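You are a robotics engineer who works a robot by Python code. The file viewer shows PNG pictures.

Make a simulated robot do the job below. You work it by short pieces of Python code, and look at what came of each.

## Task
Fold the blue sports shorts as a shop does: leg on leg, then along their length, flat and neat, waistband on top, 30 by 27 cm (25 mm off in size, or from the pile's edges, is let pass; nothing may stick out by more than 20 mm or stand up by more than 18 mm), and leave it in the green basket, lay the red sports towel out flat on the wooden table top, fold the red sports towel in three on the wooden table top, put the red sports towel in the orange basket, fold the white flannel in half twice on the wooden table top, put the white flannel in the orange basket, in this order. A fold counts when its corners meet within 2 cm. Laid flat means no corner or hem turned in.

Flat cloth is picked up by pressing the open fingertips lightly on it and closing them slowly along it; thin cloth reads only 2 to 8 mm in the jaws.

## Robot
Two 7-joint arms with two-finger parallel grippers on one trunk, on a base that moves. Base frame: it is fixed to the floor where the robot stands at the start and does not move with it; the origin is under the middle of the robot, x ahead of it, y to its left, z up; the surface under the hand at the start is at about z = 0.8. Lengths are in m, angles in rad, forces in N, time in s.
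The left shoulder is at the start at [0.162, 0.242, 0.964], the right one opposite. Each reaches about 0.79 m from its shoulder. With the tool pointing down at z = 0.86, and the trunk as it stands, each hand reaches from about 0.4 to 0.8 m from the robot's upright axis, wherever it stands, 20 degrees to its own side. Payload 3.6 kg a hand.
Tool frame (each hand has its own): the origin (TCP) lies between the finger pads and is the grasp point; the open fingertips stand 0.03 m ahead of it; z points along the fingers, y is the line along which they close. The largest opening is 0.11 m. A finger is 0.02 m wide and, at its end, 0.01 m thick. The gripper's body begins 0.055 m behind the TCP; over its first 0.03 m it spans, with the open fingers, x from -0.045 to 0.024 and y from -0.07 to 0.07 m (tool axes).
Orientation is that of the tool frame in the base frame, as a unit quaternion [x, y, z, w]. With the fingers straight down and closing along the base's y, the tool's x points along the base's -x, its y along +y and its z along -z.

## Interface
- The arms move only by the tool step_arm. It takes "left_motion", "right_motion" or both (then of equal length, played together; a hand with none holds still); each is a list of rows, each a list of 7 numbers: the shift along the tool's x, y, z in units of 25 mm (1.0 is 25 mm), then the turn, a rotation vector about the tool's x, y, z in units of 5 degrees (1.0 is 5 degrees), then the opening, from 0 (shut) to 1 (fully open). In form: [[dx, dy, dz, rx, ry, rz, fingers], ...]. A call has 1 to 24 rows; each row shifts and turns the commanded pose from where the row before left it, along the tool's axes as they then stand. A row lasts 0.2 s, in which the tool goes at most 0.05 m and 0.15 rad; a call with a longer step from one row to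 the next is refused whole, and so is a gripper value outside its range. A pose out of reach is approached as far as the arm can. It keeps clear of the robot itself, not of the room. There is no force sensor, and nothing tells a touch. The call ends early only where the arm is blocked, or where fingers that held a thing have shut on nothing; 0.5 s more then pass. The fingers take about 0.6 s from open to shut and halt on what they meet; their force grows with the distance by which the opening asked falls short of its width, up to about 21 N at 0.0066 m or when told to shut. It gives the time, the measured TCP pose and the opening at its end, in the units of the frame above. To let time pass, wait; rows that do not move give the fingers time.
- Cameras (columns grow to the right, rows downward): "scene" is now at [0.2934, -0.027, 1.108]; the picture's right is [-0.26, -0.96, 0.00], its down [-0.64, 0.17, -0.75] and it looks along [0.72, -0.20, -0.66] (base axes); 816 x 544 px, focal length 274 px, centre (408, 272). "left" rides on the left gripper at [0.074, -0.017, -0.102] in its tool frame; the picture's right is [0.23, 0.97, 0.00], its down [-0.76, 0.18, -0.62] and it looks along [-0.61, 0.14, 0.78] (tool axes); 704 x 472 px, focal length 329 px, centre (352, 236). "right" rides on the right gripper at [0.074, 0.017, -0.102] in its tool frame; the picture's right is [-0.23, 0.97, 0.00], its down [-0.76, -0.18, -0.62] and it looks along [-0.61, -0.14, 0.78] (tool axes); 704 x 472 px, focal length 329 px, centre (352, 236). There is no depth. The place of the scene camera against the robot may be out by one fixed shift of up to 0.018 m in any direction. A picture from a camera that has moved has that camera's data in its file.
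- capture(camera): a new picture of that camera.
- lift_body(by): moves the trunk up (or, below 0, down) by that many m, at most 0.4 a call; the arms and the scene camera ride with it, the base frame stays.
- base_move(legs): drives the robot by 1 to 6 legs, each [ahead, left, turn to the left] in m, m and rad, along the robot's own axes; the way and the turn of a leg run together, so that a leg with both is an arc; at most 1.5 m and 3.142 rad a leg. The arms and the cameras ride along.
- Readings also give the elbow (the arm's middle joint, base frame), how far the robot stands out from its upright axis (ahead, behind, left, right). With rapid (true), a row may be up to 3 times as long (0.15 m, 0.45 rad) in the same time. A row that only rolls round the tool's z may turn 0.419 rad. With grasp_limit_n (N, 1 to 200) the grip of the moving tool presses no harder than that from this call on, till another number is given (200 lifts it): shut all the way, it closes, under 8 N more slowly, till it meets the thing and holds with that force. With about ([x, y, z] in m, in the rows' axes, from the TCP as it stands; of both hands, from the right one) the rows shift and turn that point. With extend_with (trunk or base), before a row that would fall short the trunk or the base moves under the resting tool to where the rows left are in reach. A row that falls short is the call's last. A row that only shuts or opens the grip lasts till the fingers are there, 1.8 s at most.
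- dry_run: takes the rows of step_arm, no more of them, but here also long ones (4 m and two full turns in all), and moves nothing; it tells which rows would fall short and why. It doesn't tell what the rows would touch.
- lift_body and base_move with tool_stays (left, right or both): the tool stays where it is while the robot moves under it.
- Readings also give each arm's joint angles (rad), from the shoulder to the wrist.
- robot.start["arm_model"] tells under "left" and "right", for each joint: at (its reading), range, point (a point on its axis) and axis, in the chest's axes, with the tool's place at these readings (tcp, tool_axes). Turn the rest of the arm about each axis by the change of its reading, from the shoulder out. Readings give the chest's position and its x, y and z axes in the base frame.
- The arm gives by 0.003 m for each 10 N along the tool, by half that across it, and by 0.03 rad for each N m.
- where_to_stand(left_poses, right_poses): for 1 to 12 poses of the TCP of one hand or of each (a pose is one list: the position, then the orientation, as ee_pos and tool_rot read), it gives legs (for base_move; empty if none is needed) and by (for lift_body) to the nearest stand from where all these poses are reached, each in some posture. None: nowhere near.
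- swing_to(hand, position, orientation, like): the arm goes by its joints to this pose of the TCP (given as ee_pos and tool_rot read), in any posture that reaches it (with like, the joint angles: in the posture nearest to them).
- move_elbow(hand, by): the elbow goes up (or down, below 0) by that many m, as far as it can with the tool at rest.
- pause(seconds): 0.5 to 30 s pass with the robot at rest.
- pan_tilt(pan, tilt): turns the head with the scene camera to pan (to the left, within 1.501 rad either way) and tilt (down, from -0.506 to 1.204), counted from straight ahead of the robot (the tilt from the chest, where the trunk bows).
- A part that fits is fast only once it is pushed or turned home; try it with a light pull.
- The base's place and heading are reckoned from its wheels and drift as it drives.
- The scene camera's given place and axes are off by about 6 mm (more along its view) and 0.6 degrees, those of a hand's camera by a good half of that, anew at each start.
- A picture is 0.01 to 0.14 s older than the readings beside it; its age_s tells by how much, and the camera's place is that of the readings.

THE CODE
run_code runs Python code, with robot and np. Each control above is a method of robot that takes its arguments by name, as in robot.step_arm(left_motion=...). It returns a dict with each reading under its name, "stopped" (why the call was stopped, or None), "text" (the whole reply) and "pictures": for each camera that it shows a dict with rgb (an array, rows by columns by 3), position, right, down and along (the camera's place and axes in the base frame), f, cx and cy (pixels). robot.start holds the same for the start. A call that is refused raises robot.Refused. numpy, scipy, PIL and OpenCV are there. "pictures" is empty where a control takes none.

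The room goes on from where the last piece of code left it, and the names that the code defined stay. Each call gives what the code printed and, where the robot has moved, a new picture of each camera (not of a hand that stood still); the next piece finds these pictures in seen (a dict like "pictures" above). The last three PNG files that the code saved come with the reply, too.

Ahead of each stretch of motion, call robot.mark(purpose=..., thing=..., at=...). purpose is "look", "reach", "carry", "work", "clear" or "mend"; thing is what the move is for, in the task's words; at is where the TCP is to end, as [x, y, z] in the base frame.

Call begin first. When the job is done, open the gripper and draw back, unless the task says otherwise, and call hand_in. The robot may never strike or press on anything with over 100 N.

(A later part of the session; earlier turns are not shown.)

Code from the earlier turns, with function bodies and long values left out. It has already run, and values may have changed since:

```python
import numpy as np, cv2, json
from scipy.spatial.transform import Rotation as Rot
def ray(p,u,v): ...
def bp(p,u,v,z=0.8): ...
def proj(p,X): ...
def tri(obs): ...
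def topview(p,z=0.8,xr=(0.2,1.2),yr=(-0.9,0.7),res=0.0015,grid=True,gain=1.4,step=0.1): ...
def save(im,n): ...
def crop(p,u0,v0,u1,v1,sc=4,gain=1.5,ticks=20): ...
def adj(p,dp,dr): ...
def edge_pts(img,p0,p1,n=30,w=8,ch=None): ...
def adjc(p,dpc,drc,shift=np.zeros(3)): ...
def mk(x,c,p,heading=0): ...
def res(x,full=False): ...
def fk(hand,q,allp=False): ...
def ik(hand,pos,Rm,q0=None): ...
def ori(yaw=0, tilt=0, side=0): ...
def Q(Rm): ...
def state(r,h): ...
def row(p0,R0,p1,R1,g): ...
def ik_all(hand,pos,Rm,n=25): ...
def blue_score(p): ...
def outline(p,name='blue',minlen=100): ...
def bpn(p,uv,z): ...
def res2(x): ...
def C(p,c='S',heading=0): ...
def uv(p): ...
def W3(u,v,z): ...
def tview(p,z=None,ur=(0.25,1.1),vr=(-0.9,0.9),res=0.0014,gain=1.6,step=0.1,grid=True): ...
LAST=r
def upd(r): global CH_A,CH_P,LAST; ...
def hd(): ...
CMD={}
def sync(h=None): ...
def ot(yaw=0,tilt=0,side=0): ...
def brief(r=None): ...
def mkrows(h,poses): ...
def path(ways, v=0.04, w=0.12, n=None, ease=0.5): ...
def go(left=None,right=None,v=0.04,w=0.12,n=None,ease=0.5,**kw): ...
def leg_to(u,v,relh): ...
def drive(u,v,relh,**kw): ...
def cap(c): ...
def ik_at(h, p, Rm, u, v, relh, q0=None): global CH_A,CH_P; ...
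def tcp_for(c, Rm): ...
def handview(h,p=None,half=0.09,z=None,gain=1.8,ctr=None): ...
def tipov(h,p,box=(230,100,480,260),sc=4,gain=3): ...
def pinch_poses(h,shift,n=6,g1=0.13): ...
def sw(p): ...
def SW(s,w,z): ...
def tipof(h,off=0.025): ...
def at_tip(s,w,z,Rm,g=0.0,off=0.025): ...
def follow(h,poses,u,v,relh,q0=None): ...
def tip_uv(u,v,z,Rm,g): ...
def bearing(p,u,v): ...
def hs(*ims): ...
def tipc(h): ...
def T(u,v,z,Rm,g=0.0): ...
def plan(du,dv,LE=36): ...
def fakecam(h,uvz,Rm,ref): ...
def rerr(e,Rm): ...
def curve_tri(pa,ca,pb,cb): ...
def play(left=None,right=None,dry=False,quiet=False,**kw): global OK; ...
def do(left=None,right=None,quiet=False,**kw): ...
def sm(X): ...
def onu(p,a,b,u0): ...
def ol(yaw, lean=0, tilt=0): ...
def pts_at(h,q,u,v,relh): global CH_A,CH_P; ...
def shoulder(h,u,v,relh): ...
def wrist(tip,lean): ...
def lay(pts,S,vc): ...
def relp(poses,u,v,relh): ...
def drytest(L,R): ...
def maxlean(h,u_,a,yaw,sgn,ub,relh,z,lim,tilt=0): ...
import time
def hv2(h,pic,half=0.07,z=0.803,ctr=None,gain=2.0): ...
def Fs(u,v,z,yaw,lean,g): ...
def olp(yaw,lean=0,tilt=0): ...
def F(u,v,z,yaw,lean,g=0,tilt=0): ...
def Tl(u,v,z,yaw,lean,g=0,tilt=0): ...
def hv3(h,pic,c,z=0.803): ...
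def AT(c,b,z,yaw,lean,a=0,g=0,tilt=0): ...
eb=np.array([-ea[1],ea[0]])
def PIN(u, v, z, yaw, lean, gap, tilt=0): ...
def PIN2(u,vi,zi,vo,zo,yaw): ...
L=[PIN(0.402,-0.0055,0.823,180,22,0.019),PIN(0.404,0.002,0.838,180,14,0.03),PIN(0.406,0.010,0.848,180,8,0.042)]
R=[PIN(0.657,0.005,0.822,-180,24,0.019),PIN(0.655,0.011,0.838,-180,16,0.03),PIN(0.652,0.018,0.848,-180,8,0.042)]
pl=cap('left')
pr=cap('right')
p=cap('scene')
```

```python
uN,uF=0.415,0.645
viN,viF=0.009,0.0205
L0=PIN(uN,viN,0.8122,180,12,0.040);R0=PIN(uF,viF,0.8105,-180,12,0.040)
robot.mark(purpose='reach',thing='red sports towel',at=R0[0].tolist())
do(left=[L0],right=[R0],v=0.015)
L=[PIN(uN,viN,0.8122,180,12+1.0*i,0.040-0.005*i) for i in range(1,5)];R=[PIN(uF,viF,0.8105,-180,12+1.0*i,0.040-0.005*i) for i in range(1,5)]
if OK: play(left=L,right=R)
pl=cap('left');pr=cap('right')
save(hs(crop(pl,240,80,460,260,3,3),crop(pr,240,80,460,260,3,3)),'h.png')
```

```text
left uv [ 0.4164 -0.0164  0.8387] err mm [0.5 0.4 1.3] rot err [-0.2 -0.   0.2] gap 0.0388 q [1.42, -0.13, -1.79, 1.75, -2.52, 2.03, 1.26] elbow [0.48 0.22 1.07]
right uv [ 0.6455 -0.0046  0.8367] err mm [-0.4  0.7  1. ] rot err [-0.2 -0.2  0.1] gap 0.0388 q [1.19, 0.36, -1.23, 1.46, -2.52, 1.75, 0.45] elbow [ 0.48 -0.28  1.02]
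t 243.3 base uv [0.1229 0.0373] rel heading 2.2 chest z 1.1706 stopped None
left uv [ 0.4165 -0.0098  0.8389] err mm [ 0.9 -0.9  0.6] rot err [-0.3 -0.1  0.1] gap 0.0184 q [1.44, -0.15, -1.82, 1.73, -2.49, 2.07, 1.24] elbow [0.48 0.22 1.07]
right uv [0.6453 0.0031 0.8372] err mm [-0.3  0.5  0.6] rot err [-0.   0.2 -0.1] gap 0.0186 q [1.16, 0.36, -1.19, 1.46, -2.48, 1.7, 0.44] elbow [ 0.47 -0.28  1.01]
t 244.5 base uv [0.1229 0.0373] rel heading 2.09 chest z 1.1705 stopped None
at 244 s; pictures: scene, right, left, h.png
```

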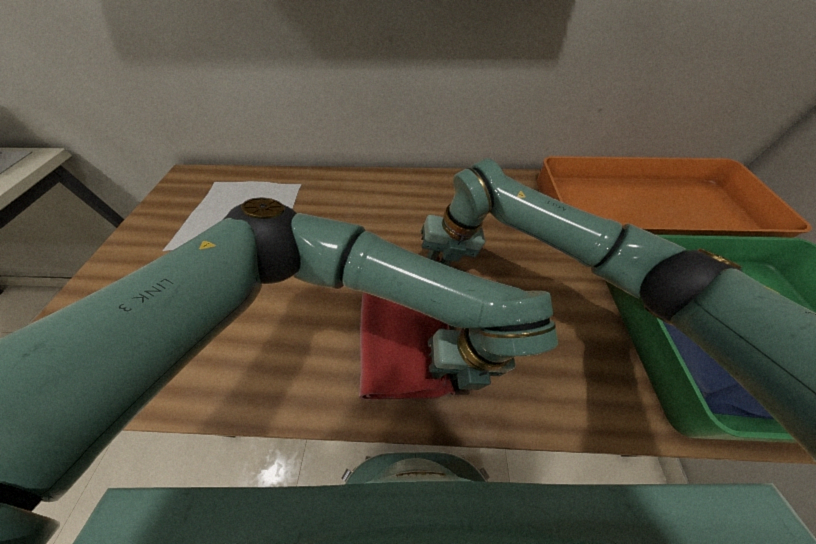

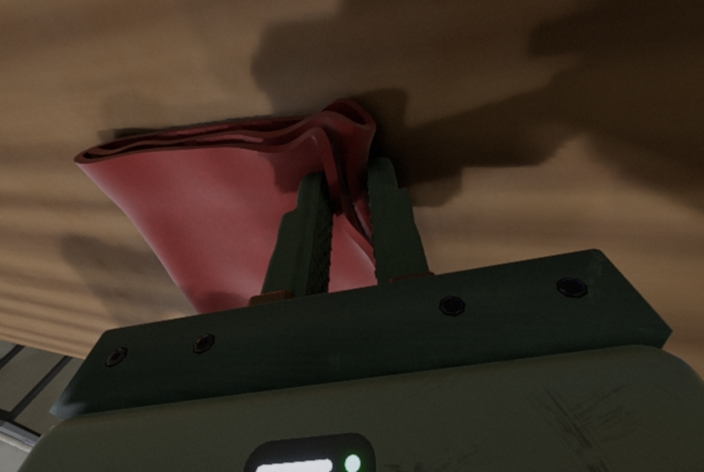

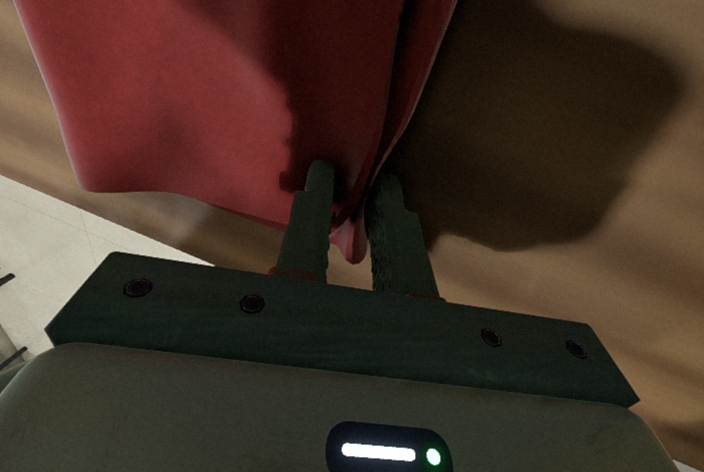

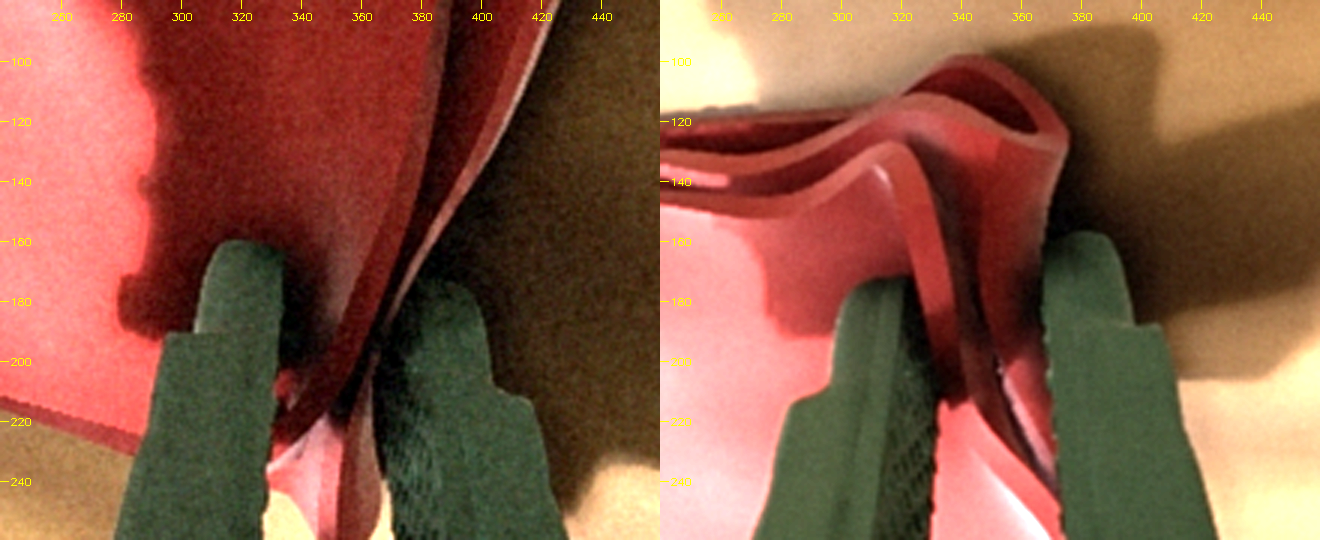

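```python
def keep(h,sh,g):
    P,Rm=CMD[h];return (P+sh,Rm,g)
sh=W3(*(0.003*eb),0)
play(left=[keep('left',sh*0.6,0.11),keep('left',sh,0.0),keep('left',sh,0.0)],right=[keep('right',sh*0.6,0.11),keep('right',sh,0.0),keep('right',sh,0.0)])
pl=cap('left');pr=cap('right')
save(hs(crop(pl,240,80,460,260,3,3),crop(pr,240,80,460,260,3,3)),'h.png');print(tipc('left'),tipc('right'))
```

```text
left uv [ 0.4164 -0.006   0.8401] err mm [ 0.9 -0.1  1.8] rot err [-0.5 -0.4 -0. ] gap 0.0086 q [1.45, -0.14, -1.82, 1.74, -2.5, 2.07, 1.25] elbow [0.49 0.22 1.07]
right uv [0.645  0.0059 0.8379] err mm [-0.5  0.3  1.3] rot err [ 0.1  0.3 -0.1] gap 0.008 q [1.16, 0.36, -1.19, 1.45, -2.48, 1.7, 0.44] elbow [ 0.47 -0.28  1.01]
t 245.5 base uv [0.1229 0.0373] rel heading 2.2 chest z 1.1706 stopped None
[0.41523078 0.00239141 0.80944363] [0.64523078 0.01389141 0.80774363]
at 246 s; pictures: scene, right, left, h.png
```

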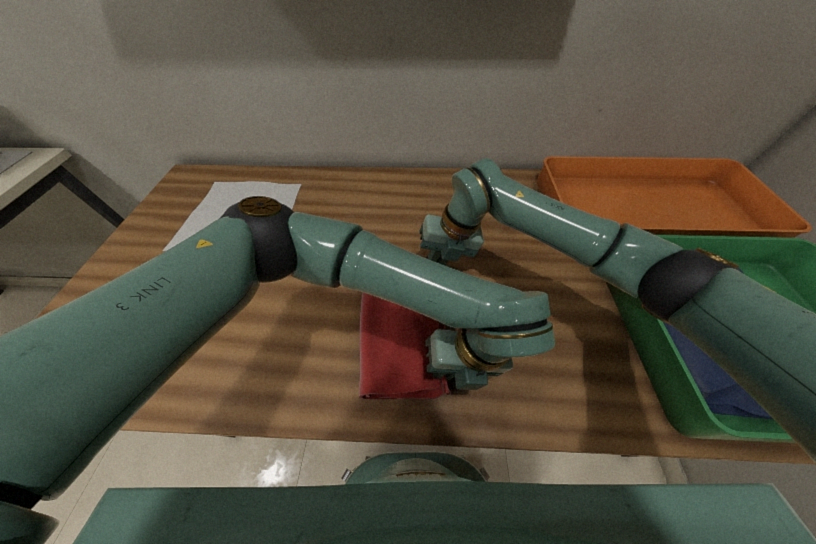

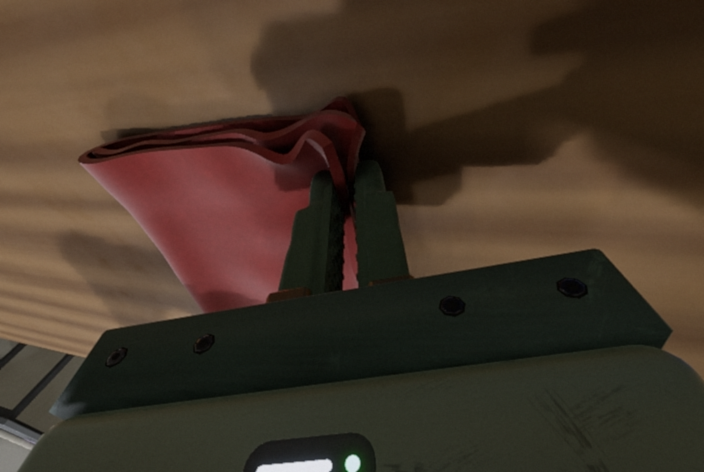

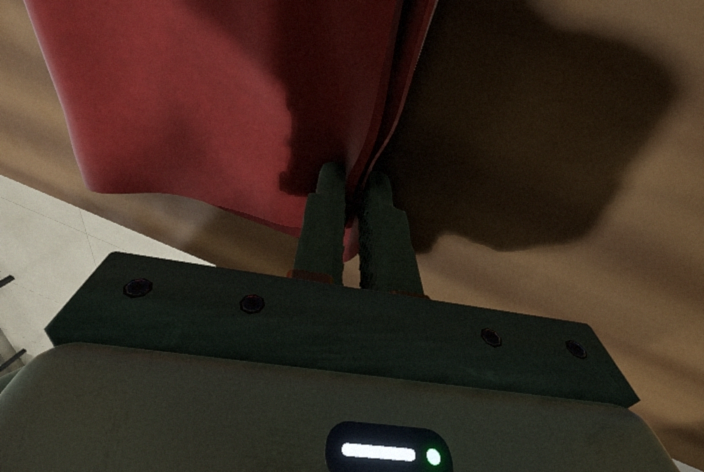

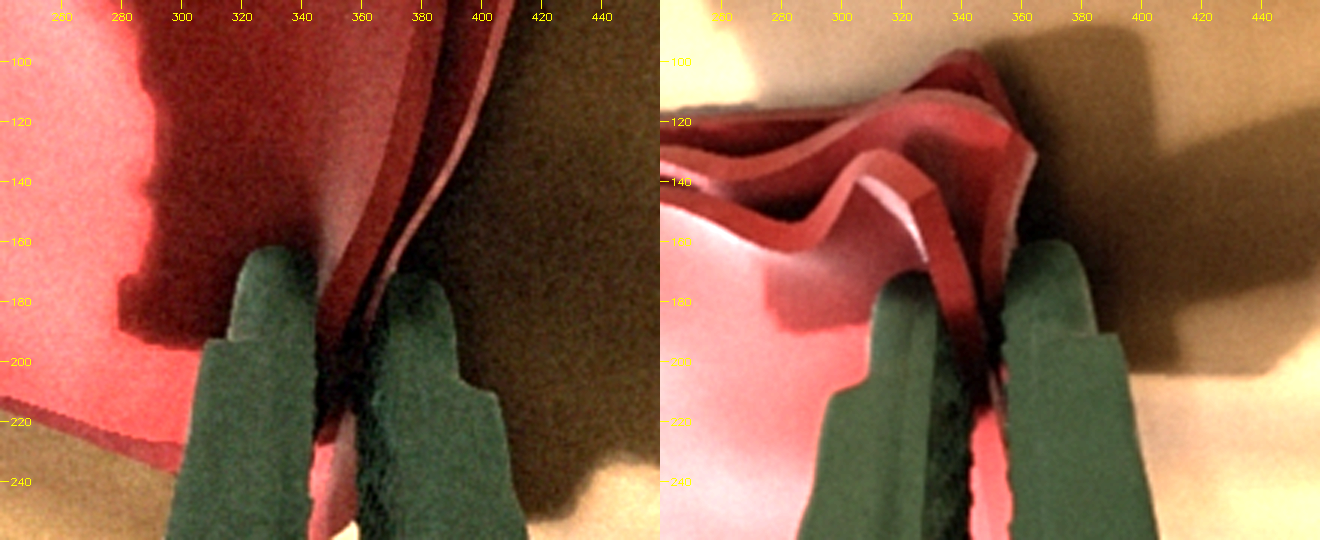

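```python
HS=0.5*np.linalg.norm(tipc('right')[:2]-tipc('left')[:2]);c0=0.5*(tipc('right')+tipc('left'));print(HS,c0)
def pair(u,v,z,phi,lean,g=0,hs_=None):
    # phi: azimuth from the left hand to the right hand; lean: fingers lean to the pile's side
    hs_=hs_ or HS;d=np.array([np.cos(np.radians(phi)),np.sin(np.radians(phi))]);Rz=Rot.from_euler('z',phi,degrees=True).as_matrix()
    return T(u-d[0]*hs_,v-d[1]*hs_,z,Rz@ol(180,lean),g),T(u+d[0]*hs_,v+d[1]*hs_,z,Rz@ol(-180,lean),g)
W=[pair(c0[0],c0[1]+0.02,0.85,2.5,16),pair(c0[0],c0[1]+0.075,0.95,2,10),pair(0.54,0.08,1.02,-15,5),pair(0.58,0.04,1.06,-52,5),pair(0.63,0.0,1.07,-88,10)]
wl=[w[0] for w in W];wr=[w[1] for w in W]
robot.mark(purpose='carry',thing='red sports towel',at=W3(0.79,-0.56,0.85).tolist())
P_=path({'left':wl,'right':wr},0.03,0.11);print(len(P_['left']),np.round([np.linalg.norm((a[0]+a[1][:,2]*0.03)-(b[0]+b[1][:,2]*0.03)) for a,b in zip(P_['left'],P_['right'])],3))
do(left=wl,right=wr,v=0.03,w=0.11)
p=cap('scene');save(crop(p,300,60,816,340,2,1.5),'s.png')
```

```text
0.11514366026837954 [0.53023078 0.00814141 0.80859363]
23 [0.23  0.23  0.23  0.231 0.232 0.232 0.231 0.229 0.23  0.23  0.227 0.225
 0.225 0.226 0.229 0.231 0.232 0.232 0.231 0.23  0.23  0.23  0.23 ]
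left uv [0.6217 0.1159 1.0991] err mm [ 0.9  1.1 -0.4] rot err [-0.4  0.   0. ] gap 0.0074 q [2.07, 0.38, -1.62, 1.68, -2.02, 1.89, -0.88] elbow [0.47 0.38 1.27]
right uv [ 0.6289 -0.1146  1.0997] err mm [0.  0.7 0.2] rot err [ 0.3 -0.3  0.2] gap 0.0074 q [1.76, 0.66, -1.22, 1.83, -2.48, 2.34, 1.85] elbow [ 0.48 -0.36  1.19]
t 250.5 base uv [0.1229 0.0373] rel heading 2.2 chest z 1.1708 stopped None
at 251 s; pictures: scene, right, left, s.png
```

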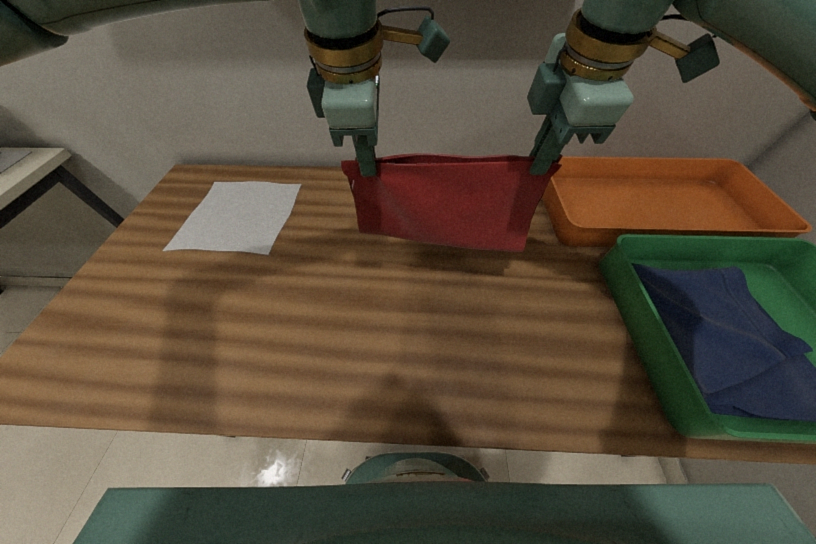

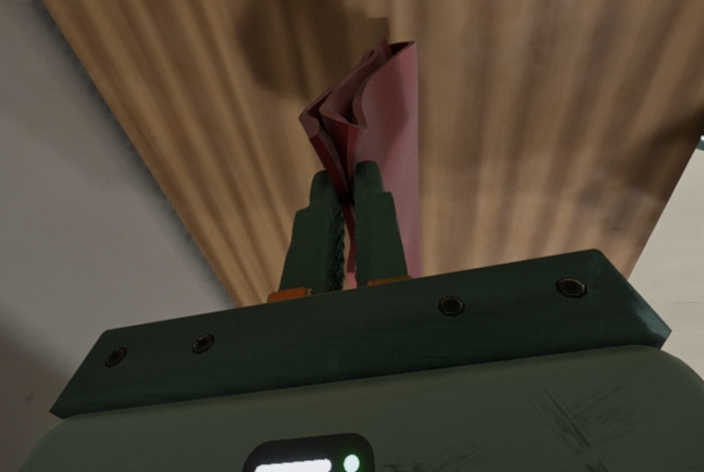

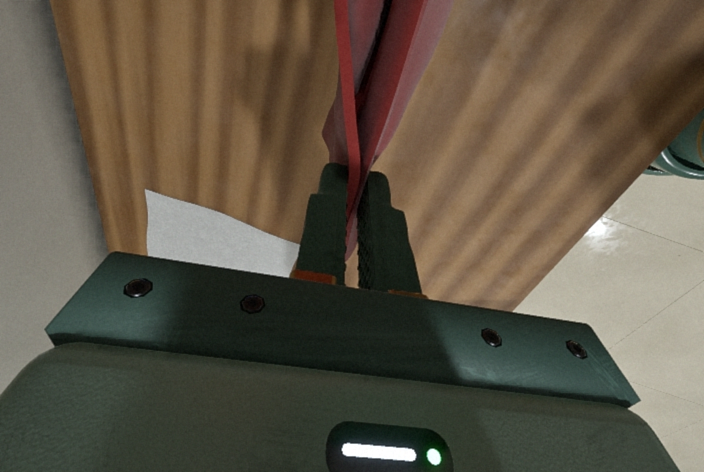

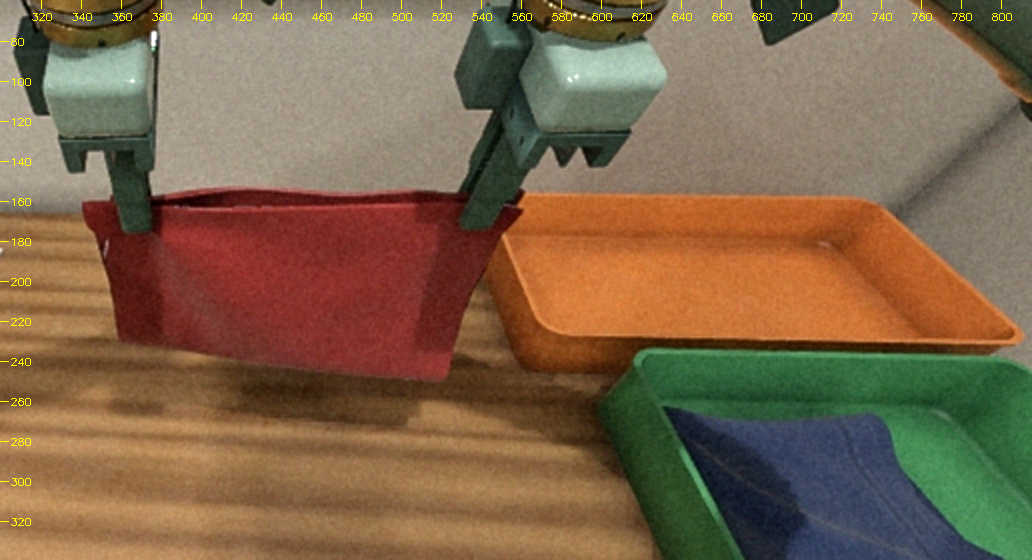

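```python
B3=(0.205,-0.365,0.0)
a_,b_=pair(0.82,-0.45,1.06,-90,25)
pL,pR=relp([a_,b_],*B3)
if do(left=[pL],right=[pR],v=0.03):
    el=uv(LAST['right_elbow']);b=uv(LAST['robot x, y, heading'][:2]);print('elbow rel',el[:2]-b[:2])
```

```text
left uv [0.7246 0.0916 1.0866] err mm [ 0.9  1.  -0.6] rot err [ 0.2  0.2 -0.5] gap 0.0074 q [2.01, 0.23, -1.68, 1.39, -2.2, 1.68, -0.91] elbow [0.49 0.33 1.25]
right uv [ 0.7321 -0.138   1.0867] err mm [-0.4  1.5 -0.5] rot err [0.3 0.3 0.1] gap 0.0072 q [1.73, 0.65, -1.27, 1.62, -2.55, 1.96, 1.84] elbow [ 0.48 -0.36  1.18]
t 252.6 base uv [0.1229 0.0373] rel heading 2.2 chest z 1.1706 stopped None
elbow rel [ 0.35695355 -0.3964653 ]
at 253 s; pictures: scene, right, left
```

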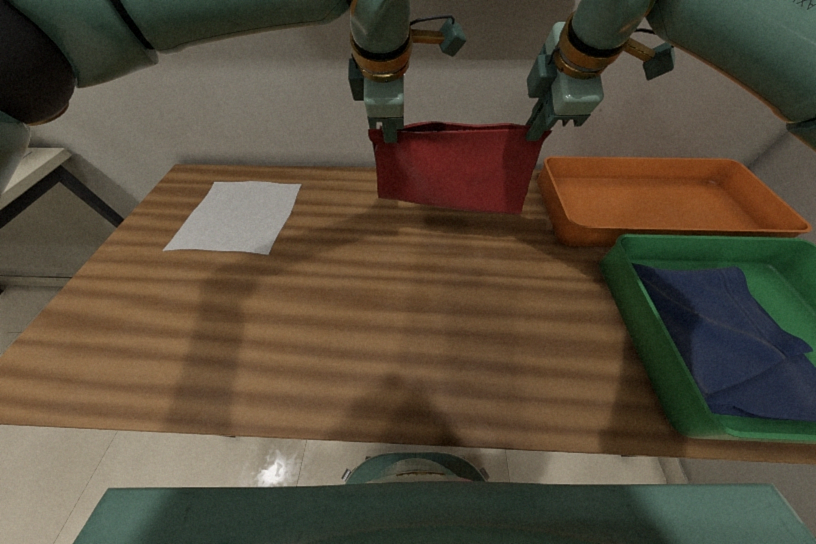

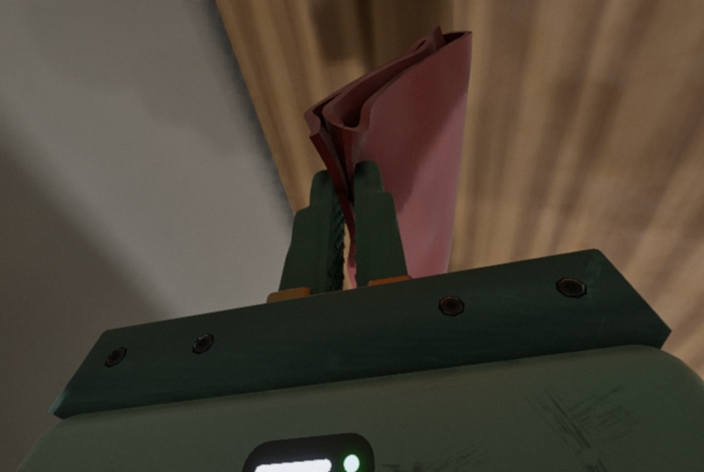

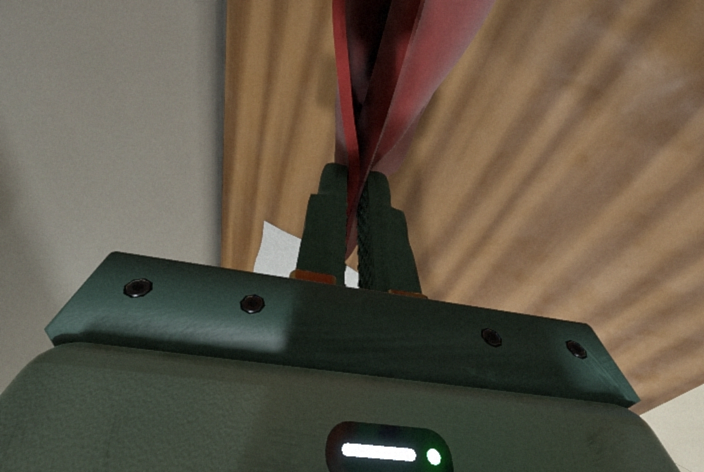

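```python
drive(0.207,-0.365,0)
p=cap('scene');pl=cap('left');pr=cap('right')
save(hs(tview(p,0.872,(0.68,1.04),(-0.82,-0.24),res=0.001,step=0.05,gain=1.6),tview(p,0.804,(0.68,1.04),(-0.82,-0.24),res=0.001,step=0.05,gain=1.6)),'s1.png')
save(hs(tview(pl,0.872,(0.68,1.04),(-0.6,-0.2),res=0.001,step=0.05,gain=1.8),tview(pr,0.872,(0.68,1.04),(-0.82,-0.3),res=0.001,step=0.05,gain=1.8)),'h1.png')
```

```text
left uv [ 0.8095 -0.3351  1.0863] err mm [0. 0. 0.] rot err [0. 0. 0.] gap 0.0074 q [2.01, 0.23, -1.68, 1.39, -2.2, 1.67, -0.9] elbow [ 0.59 -0.08  1.25]
right uv [ 0.8083 -0.565   1.0867] err mm [0. 0. 0.] rot err [0. 0. 0.] gap 0.0072 q [1.73, 0.65, -1.27, 1.62, -2.55, 1.96, 1.84] elbow [ 0.55 -0.77  1.18]
t 257.6 base uv [ 0.2093 -0.363 ] rel heading -0.55 chest z 1.1704 stopped None
at 258 s; pictures: scene, right, left, s1.png, h1.png
```

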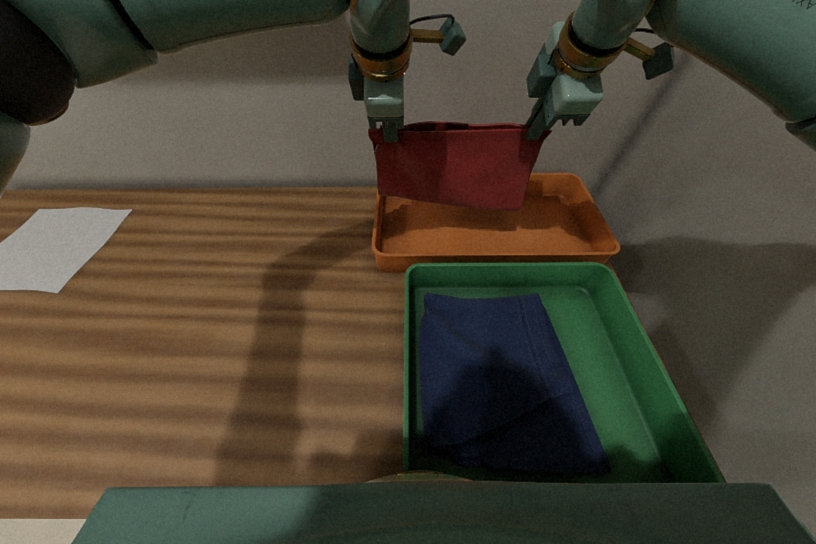

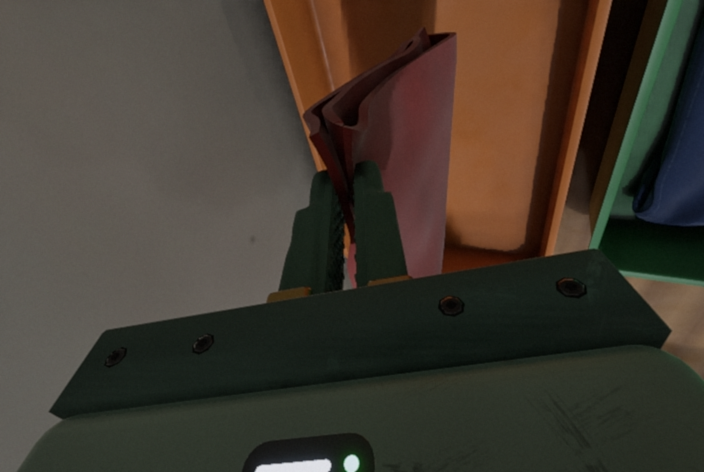

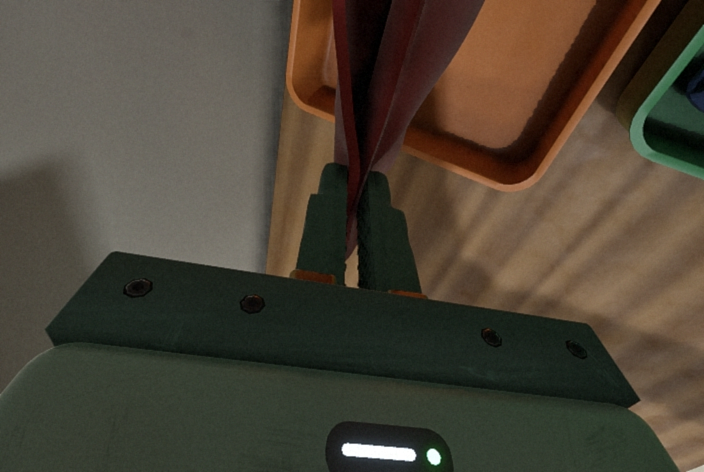

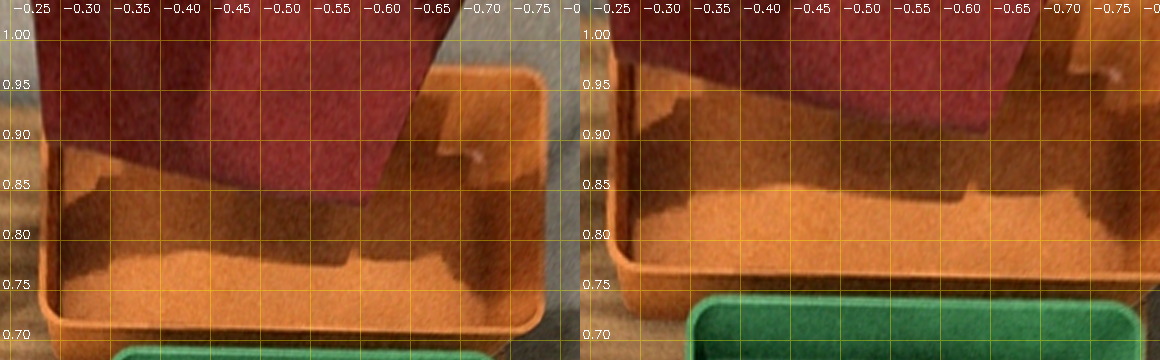

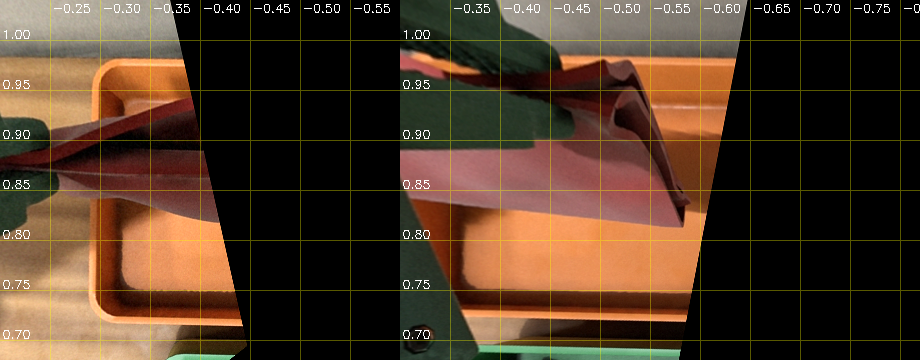

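```python
p=cap('scene');pr=cap('right');pl=cap('left')
save(hs(crop(p,350,100,570,230,4,1.8),crop(pr,280,0,500,130,4,2.2)),'h.png')
print(tipc('left'),tipc('right'))
X,e=tri([(p,522,209),(pr,456,34)]);print(uv(X).round(3),e)
for z in (0.90,0.91,0.92): print(z,uv(bp(p,378,194,z)).round(3),uv(bp(p,522,209,z)).round(3))
```

```text
[ 0.82220264 -0.33527452  1.05911076] [ 0.82092283 -0.56490878  1.05947363]
[ 0.805 -0.591  0.908] [array([-0.9, -0.7]), array([ 2.4, -3.5])]
0.9 [ 0.87  -0.288  0.9  ] [ 0.812 -0.597  0.9  ]
0.91 [ 0.858 -0.29   0.91 ] [ 0.801 -0.591  0.91 ]
0.92 [ 0.845 -0.292  0.92 ] [ 0.79  -0.585  0.92 ]
at 258 s; pictures: h.png
```

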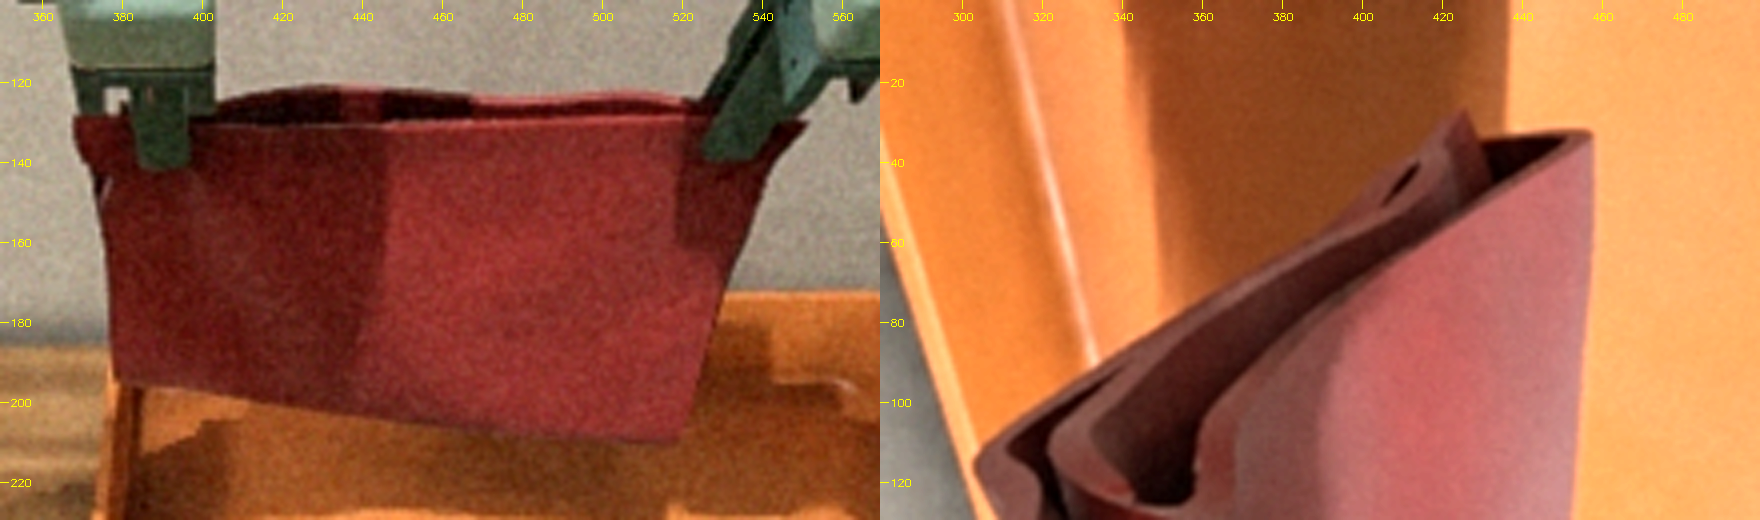

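```python
vL,vR=-0.362,-0.592
pl_=[(0.900,1.00,33),(0.912,0.962,34),(0.880,0.925,28),(0.828,0.870,18),(0.792,0.836,9)]
pr_=[(0.935,1.00,35),(0.952,0.962,38),(0.900,0.928,30),(0.832,0.870,18),(0.792,0.836,9)]
wl=[T(u,vL,z,ol(90,0,t),0) for u,z,t in pl_];wr=[T(u,vR+(0.003 if i<2 else 0),z,ol(-270,0,t),0) for i,(u,z,t) in enumerate(pr_)]
print([x[3] for x in follow('right',wr,0.2093,-0.363,-0.55)])
do(left=wl[:2],right=wr[:2],v=0.022)
p=cap('scene');pr=cap('right');pl=cap('left');save(crop(p,350,120,640,280,4,1.8),'s.png')
```

```text
[[0.56, -0.74, 1.13], [0.56, -0.73, 1.11], [0.55, -0.75, 1.1], [0.54, -0.77, 1.08], [0.53, -0.77, 1.07]]
left uv [ 0.8957 -0.3611  0.988 ] err mm [0.5 0.9 1.1] rot err [ 0.2  0.1 -0.1] gap 0.0072 q [1.77, 0.02, -1.74, 0.98, -2.35, 1.35, -0.86] elbow [ 0.6  -0.14  1.17]
right uv [ 0.9327 -0.5874  0.9854] err mm [-0.8  1.6 -0.2] rot err [0.5 0.1 0.1] gap 0.0072 q [1.54, 0.5, -1.31, 1.16, -2.57, 1.32, 1.9] elbow [ 0.56 -0.73  1.12]
t 260.6 base uv [ 0.2093 -0.3626] rel heading -0.55 chest z 1.1709 stopped None
at 261 s; pictures: scene, right, left, s.png
```

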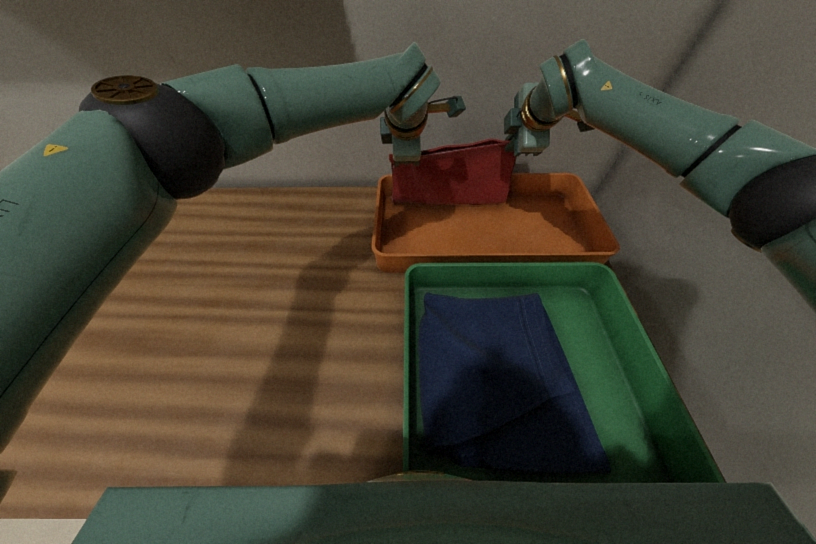

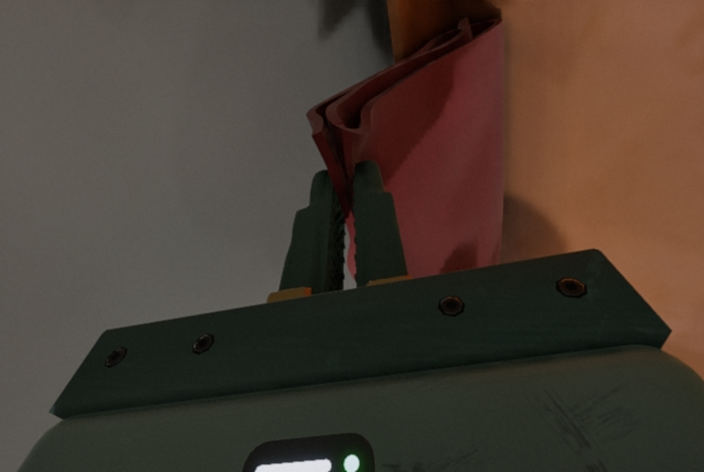

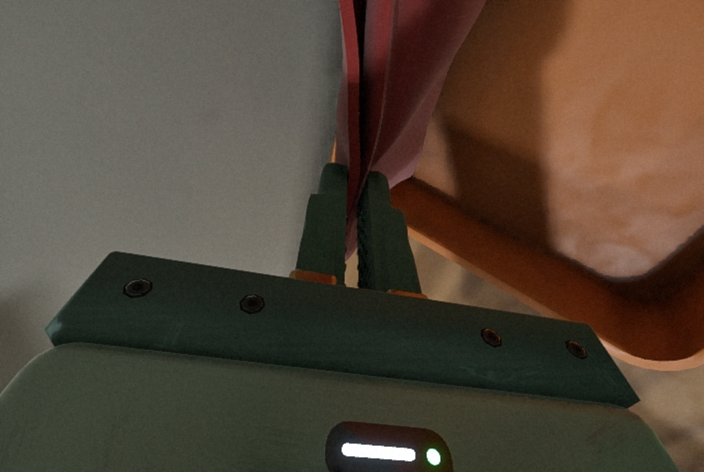

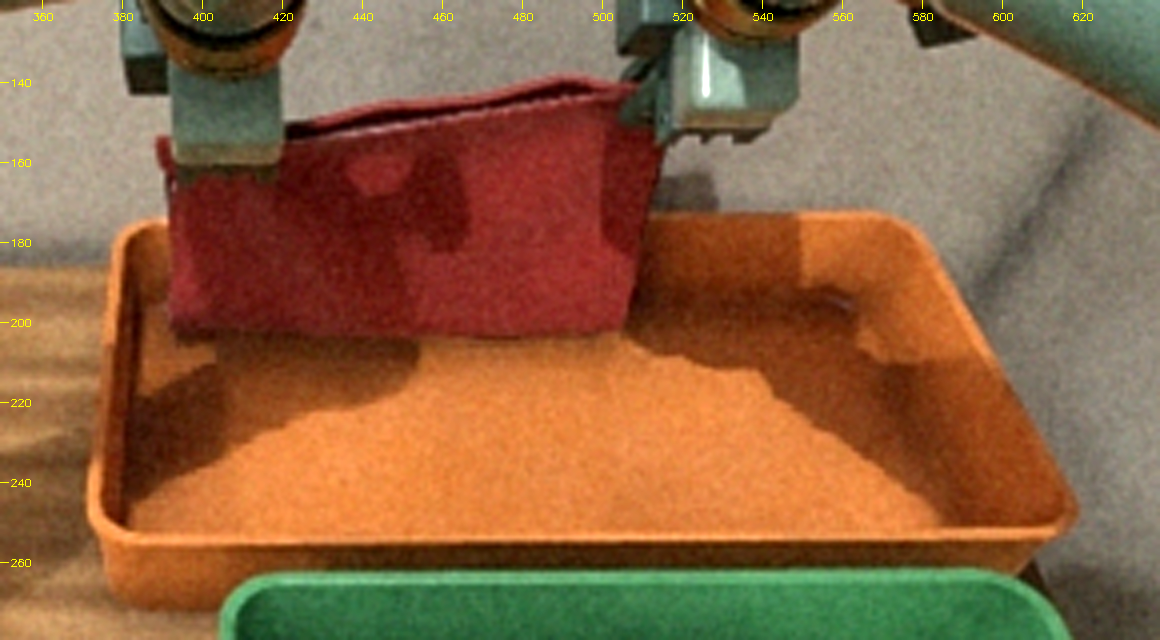

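```python
print([uv(bp(p,a,b,0.808)).round(3) for a,b in((393,202),(460,204),(505,202))])
do(left=wl[2:],right=wr[2:],v=0.02)
p=cap('scene');pr=cap('right');pl=cap('left');save(crop(p,350,120,640,280,4,1.8),'s.png')
```

```text
[array([ 0.951, -0.315,  0.808]), array([ 0.938, -0.494,  0.808]), array([ 0.942, -0.615,  0.808])]
left uv [ 0.787  -0.3616  0.8663] err mm [-0.3  0.4  0.7] rot err [-0.3 -0.   0. ] gap 0.0072 q [1.61, 0.08, -1.77, 1.12, -2.17, 1.49, -0.89] elbow [ 0.6  -0.13  1.12]
right uv [ 0.7872 -0.5906  0.866 ] err mm [-0.1  1.4  0.4] rot err [ 0.1 -0.5 -0.1] gap 0.007 q [1.4, 0.66, -1.42, 1.46, -2.43, 1.63, 1.88] elbow [ 0.53 -0.77  1.09]
t 263.8 base uv [ 0.2093 -0.3626] rel heading -0.55 chest z 1.1709 stopped None
at 264 s; pictures: scene, right, left, s.png
```

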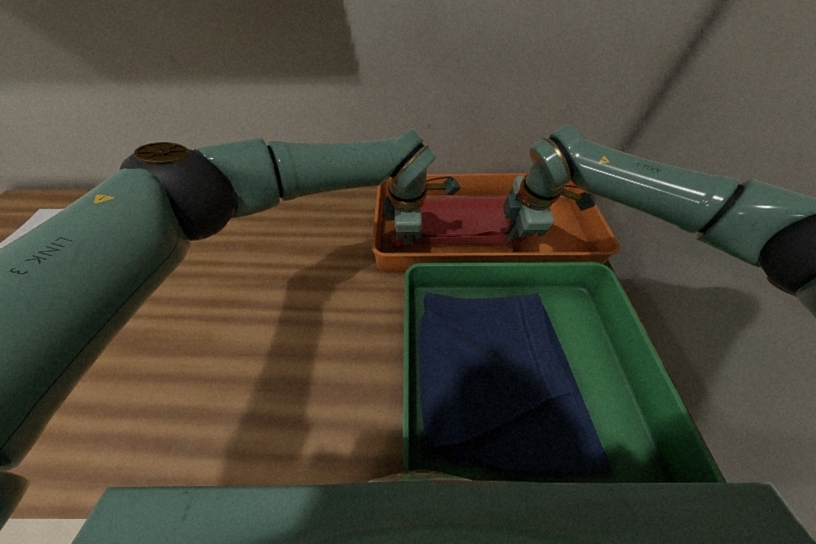

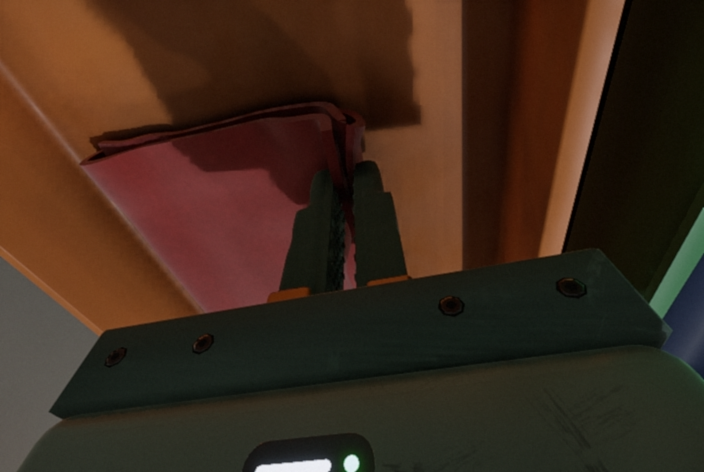

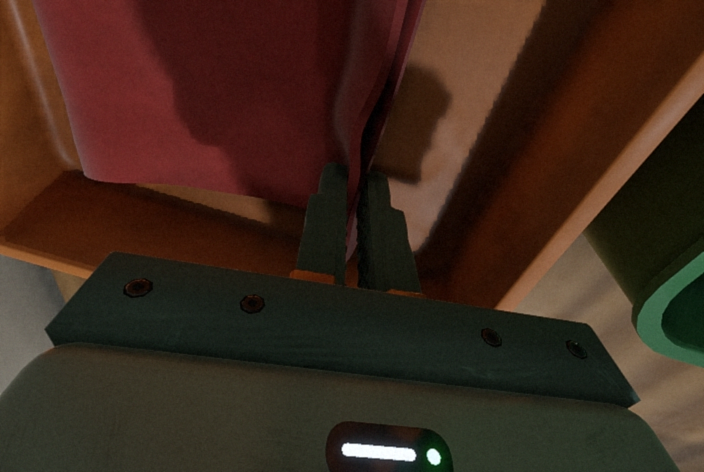

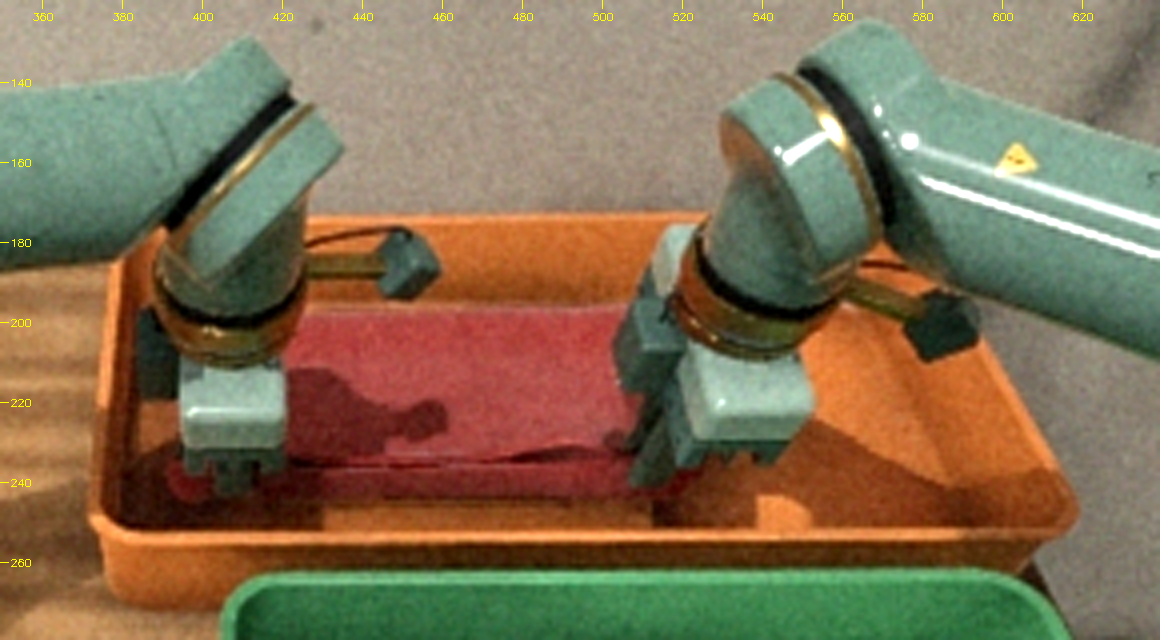

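```python
do(left=[T(0.780,vL,0.821,ol(90,0,5),0)],right=[T(0.780,vR,0.820,ol(-270,0,5),0)],v=0.01)
robot.mark(purpose='clear',thing='red sports towel',at=W3(0.76,vR,0.96).tolist())
seq=[(0.779,0.822,5,0.18),(0.776,0.825,4,0.28),(0.772,0.835,4,0.3),(0.770,0.855,4,0.3),(0.770,0.88,5,0.3),(0.770,0.90,6,0.3),(0.770,0.912,6,0.3)]
if OK: play(left=[T(u,vL,z,ol(90,0,t),g) for u,z,t,g in seq],right=[T(u,vR,z,ol(-270,0,t),g) for u,z,t,g in seq])
time.sleep(1.5)
p=cap('scene');pr=cap('right');pl=cap('left');save(crop(p,350,120,640,280,4,1.8),'s.png')
save(hs(tview(pl,0.815,(0.72,1.0),(-0.48,-0.28),res=0.0004,step=0.02,gain=2.6),tview(pr,0.815,(0.72,1.0),(-0.68,-0.46),res=0.0004,step=0.02,gain=2.6)),'h.png')
```

```text
left uv [ 0.7777 -0.3611  0.8523] err mm [0.3 0.9 1.4] rot err [-0.4 -0.4 -0.2] gap 0.0072 q [1.58, 0.06, -1.77, 1.08, -2.13, 1.5, -0.94] elbow [ 0.6  -0.13  1.11]
right uv [ 0.7772 -0.5908  0.8512] err mm [-0.2  1.2  1.3] rot err [ 0.3 -0.3  0. ] gap 0.0072 q [1.39, 0.64, -1.44, 1.42, -2.39, 1.66, 1.84] elbow [ 0.53 -0.77  1.08]
t 264.8 base uv [ 0.2093 -0.3626] rel heading -0.55 chest z 1.171 stopped None
left uv [ 0.7669 -0.3613  0.9419] err mm [0.1 0.7 0.1] rot err [ 0.1  0.1 -0.3] gap 0.0338 q [1.75, 0.12, -1.72, 1.26, -2.11, 1.67, -0.92] elbow [ 0.6  -0.11  1.17]
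right uv [ 0.7663 -0.5916  0.9419] err mm [-0.6  0.4  0.1] rot err [0.2 0.2 0. ] gap 0.0338 q [1.56, 0.71, -1.43, 1.57, -2.36, 1.85, 1.83] elbow [ 0.53 -0.79  1.13]
t 266.7 base uv [ 0.2093 -0.3626] rel heading -0.55 chest z 1.1705 stopped None
at 267 s; pictures: scene, right, left, s.png, h.png
```

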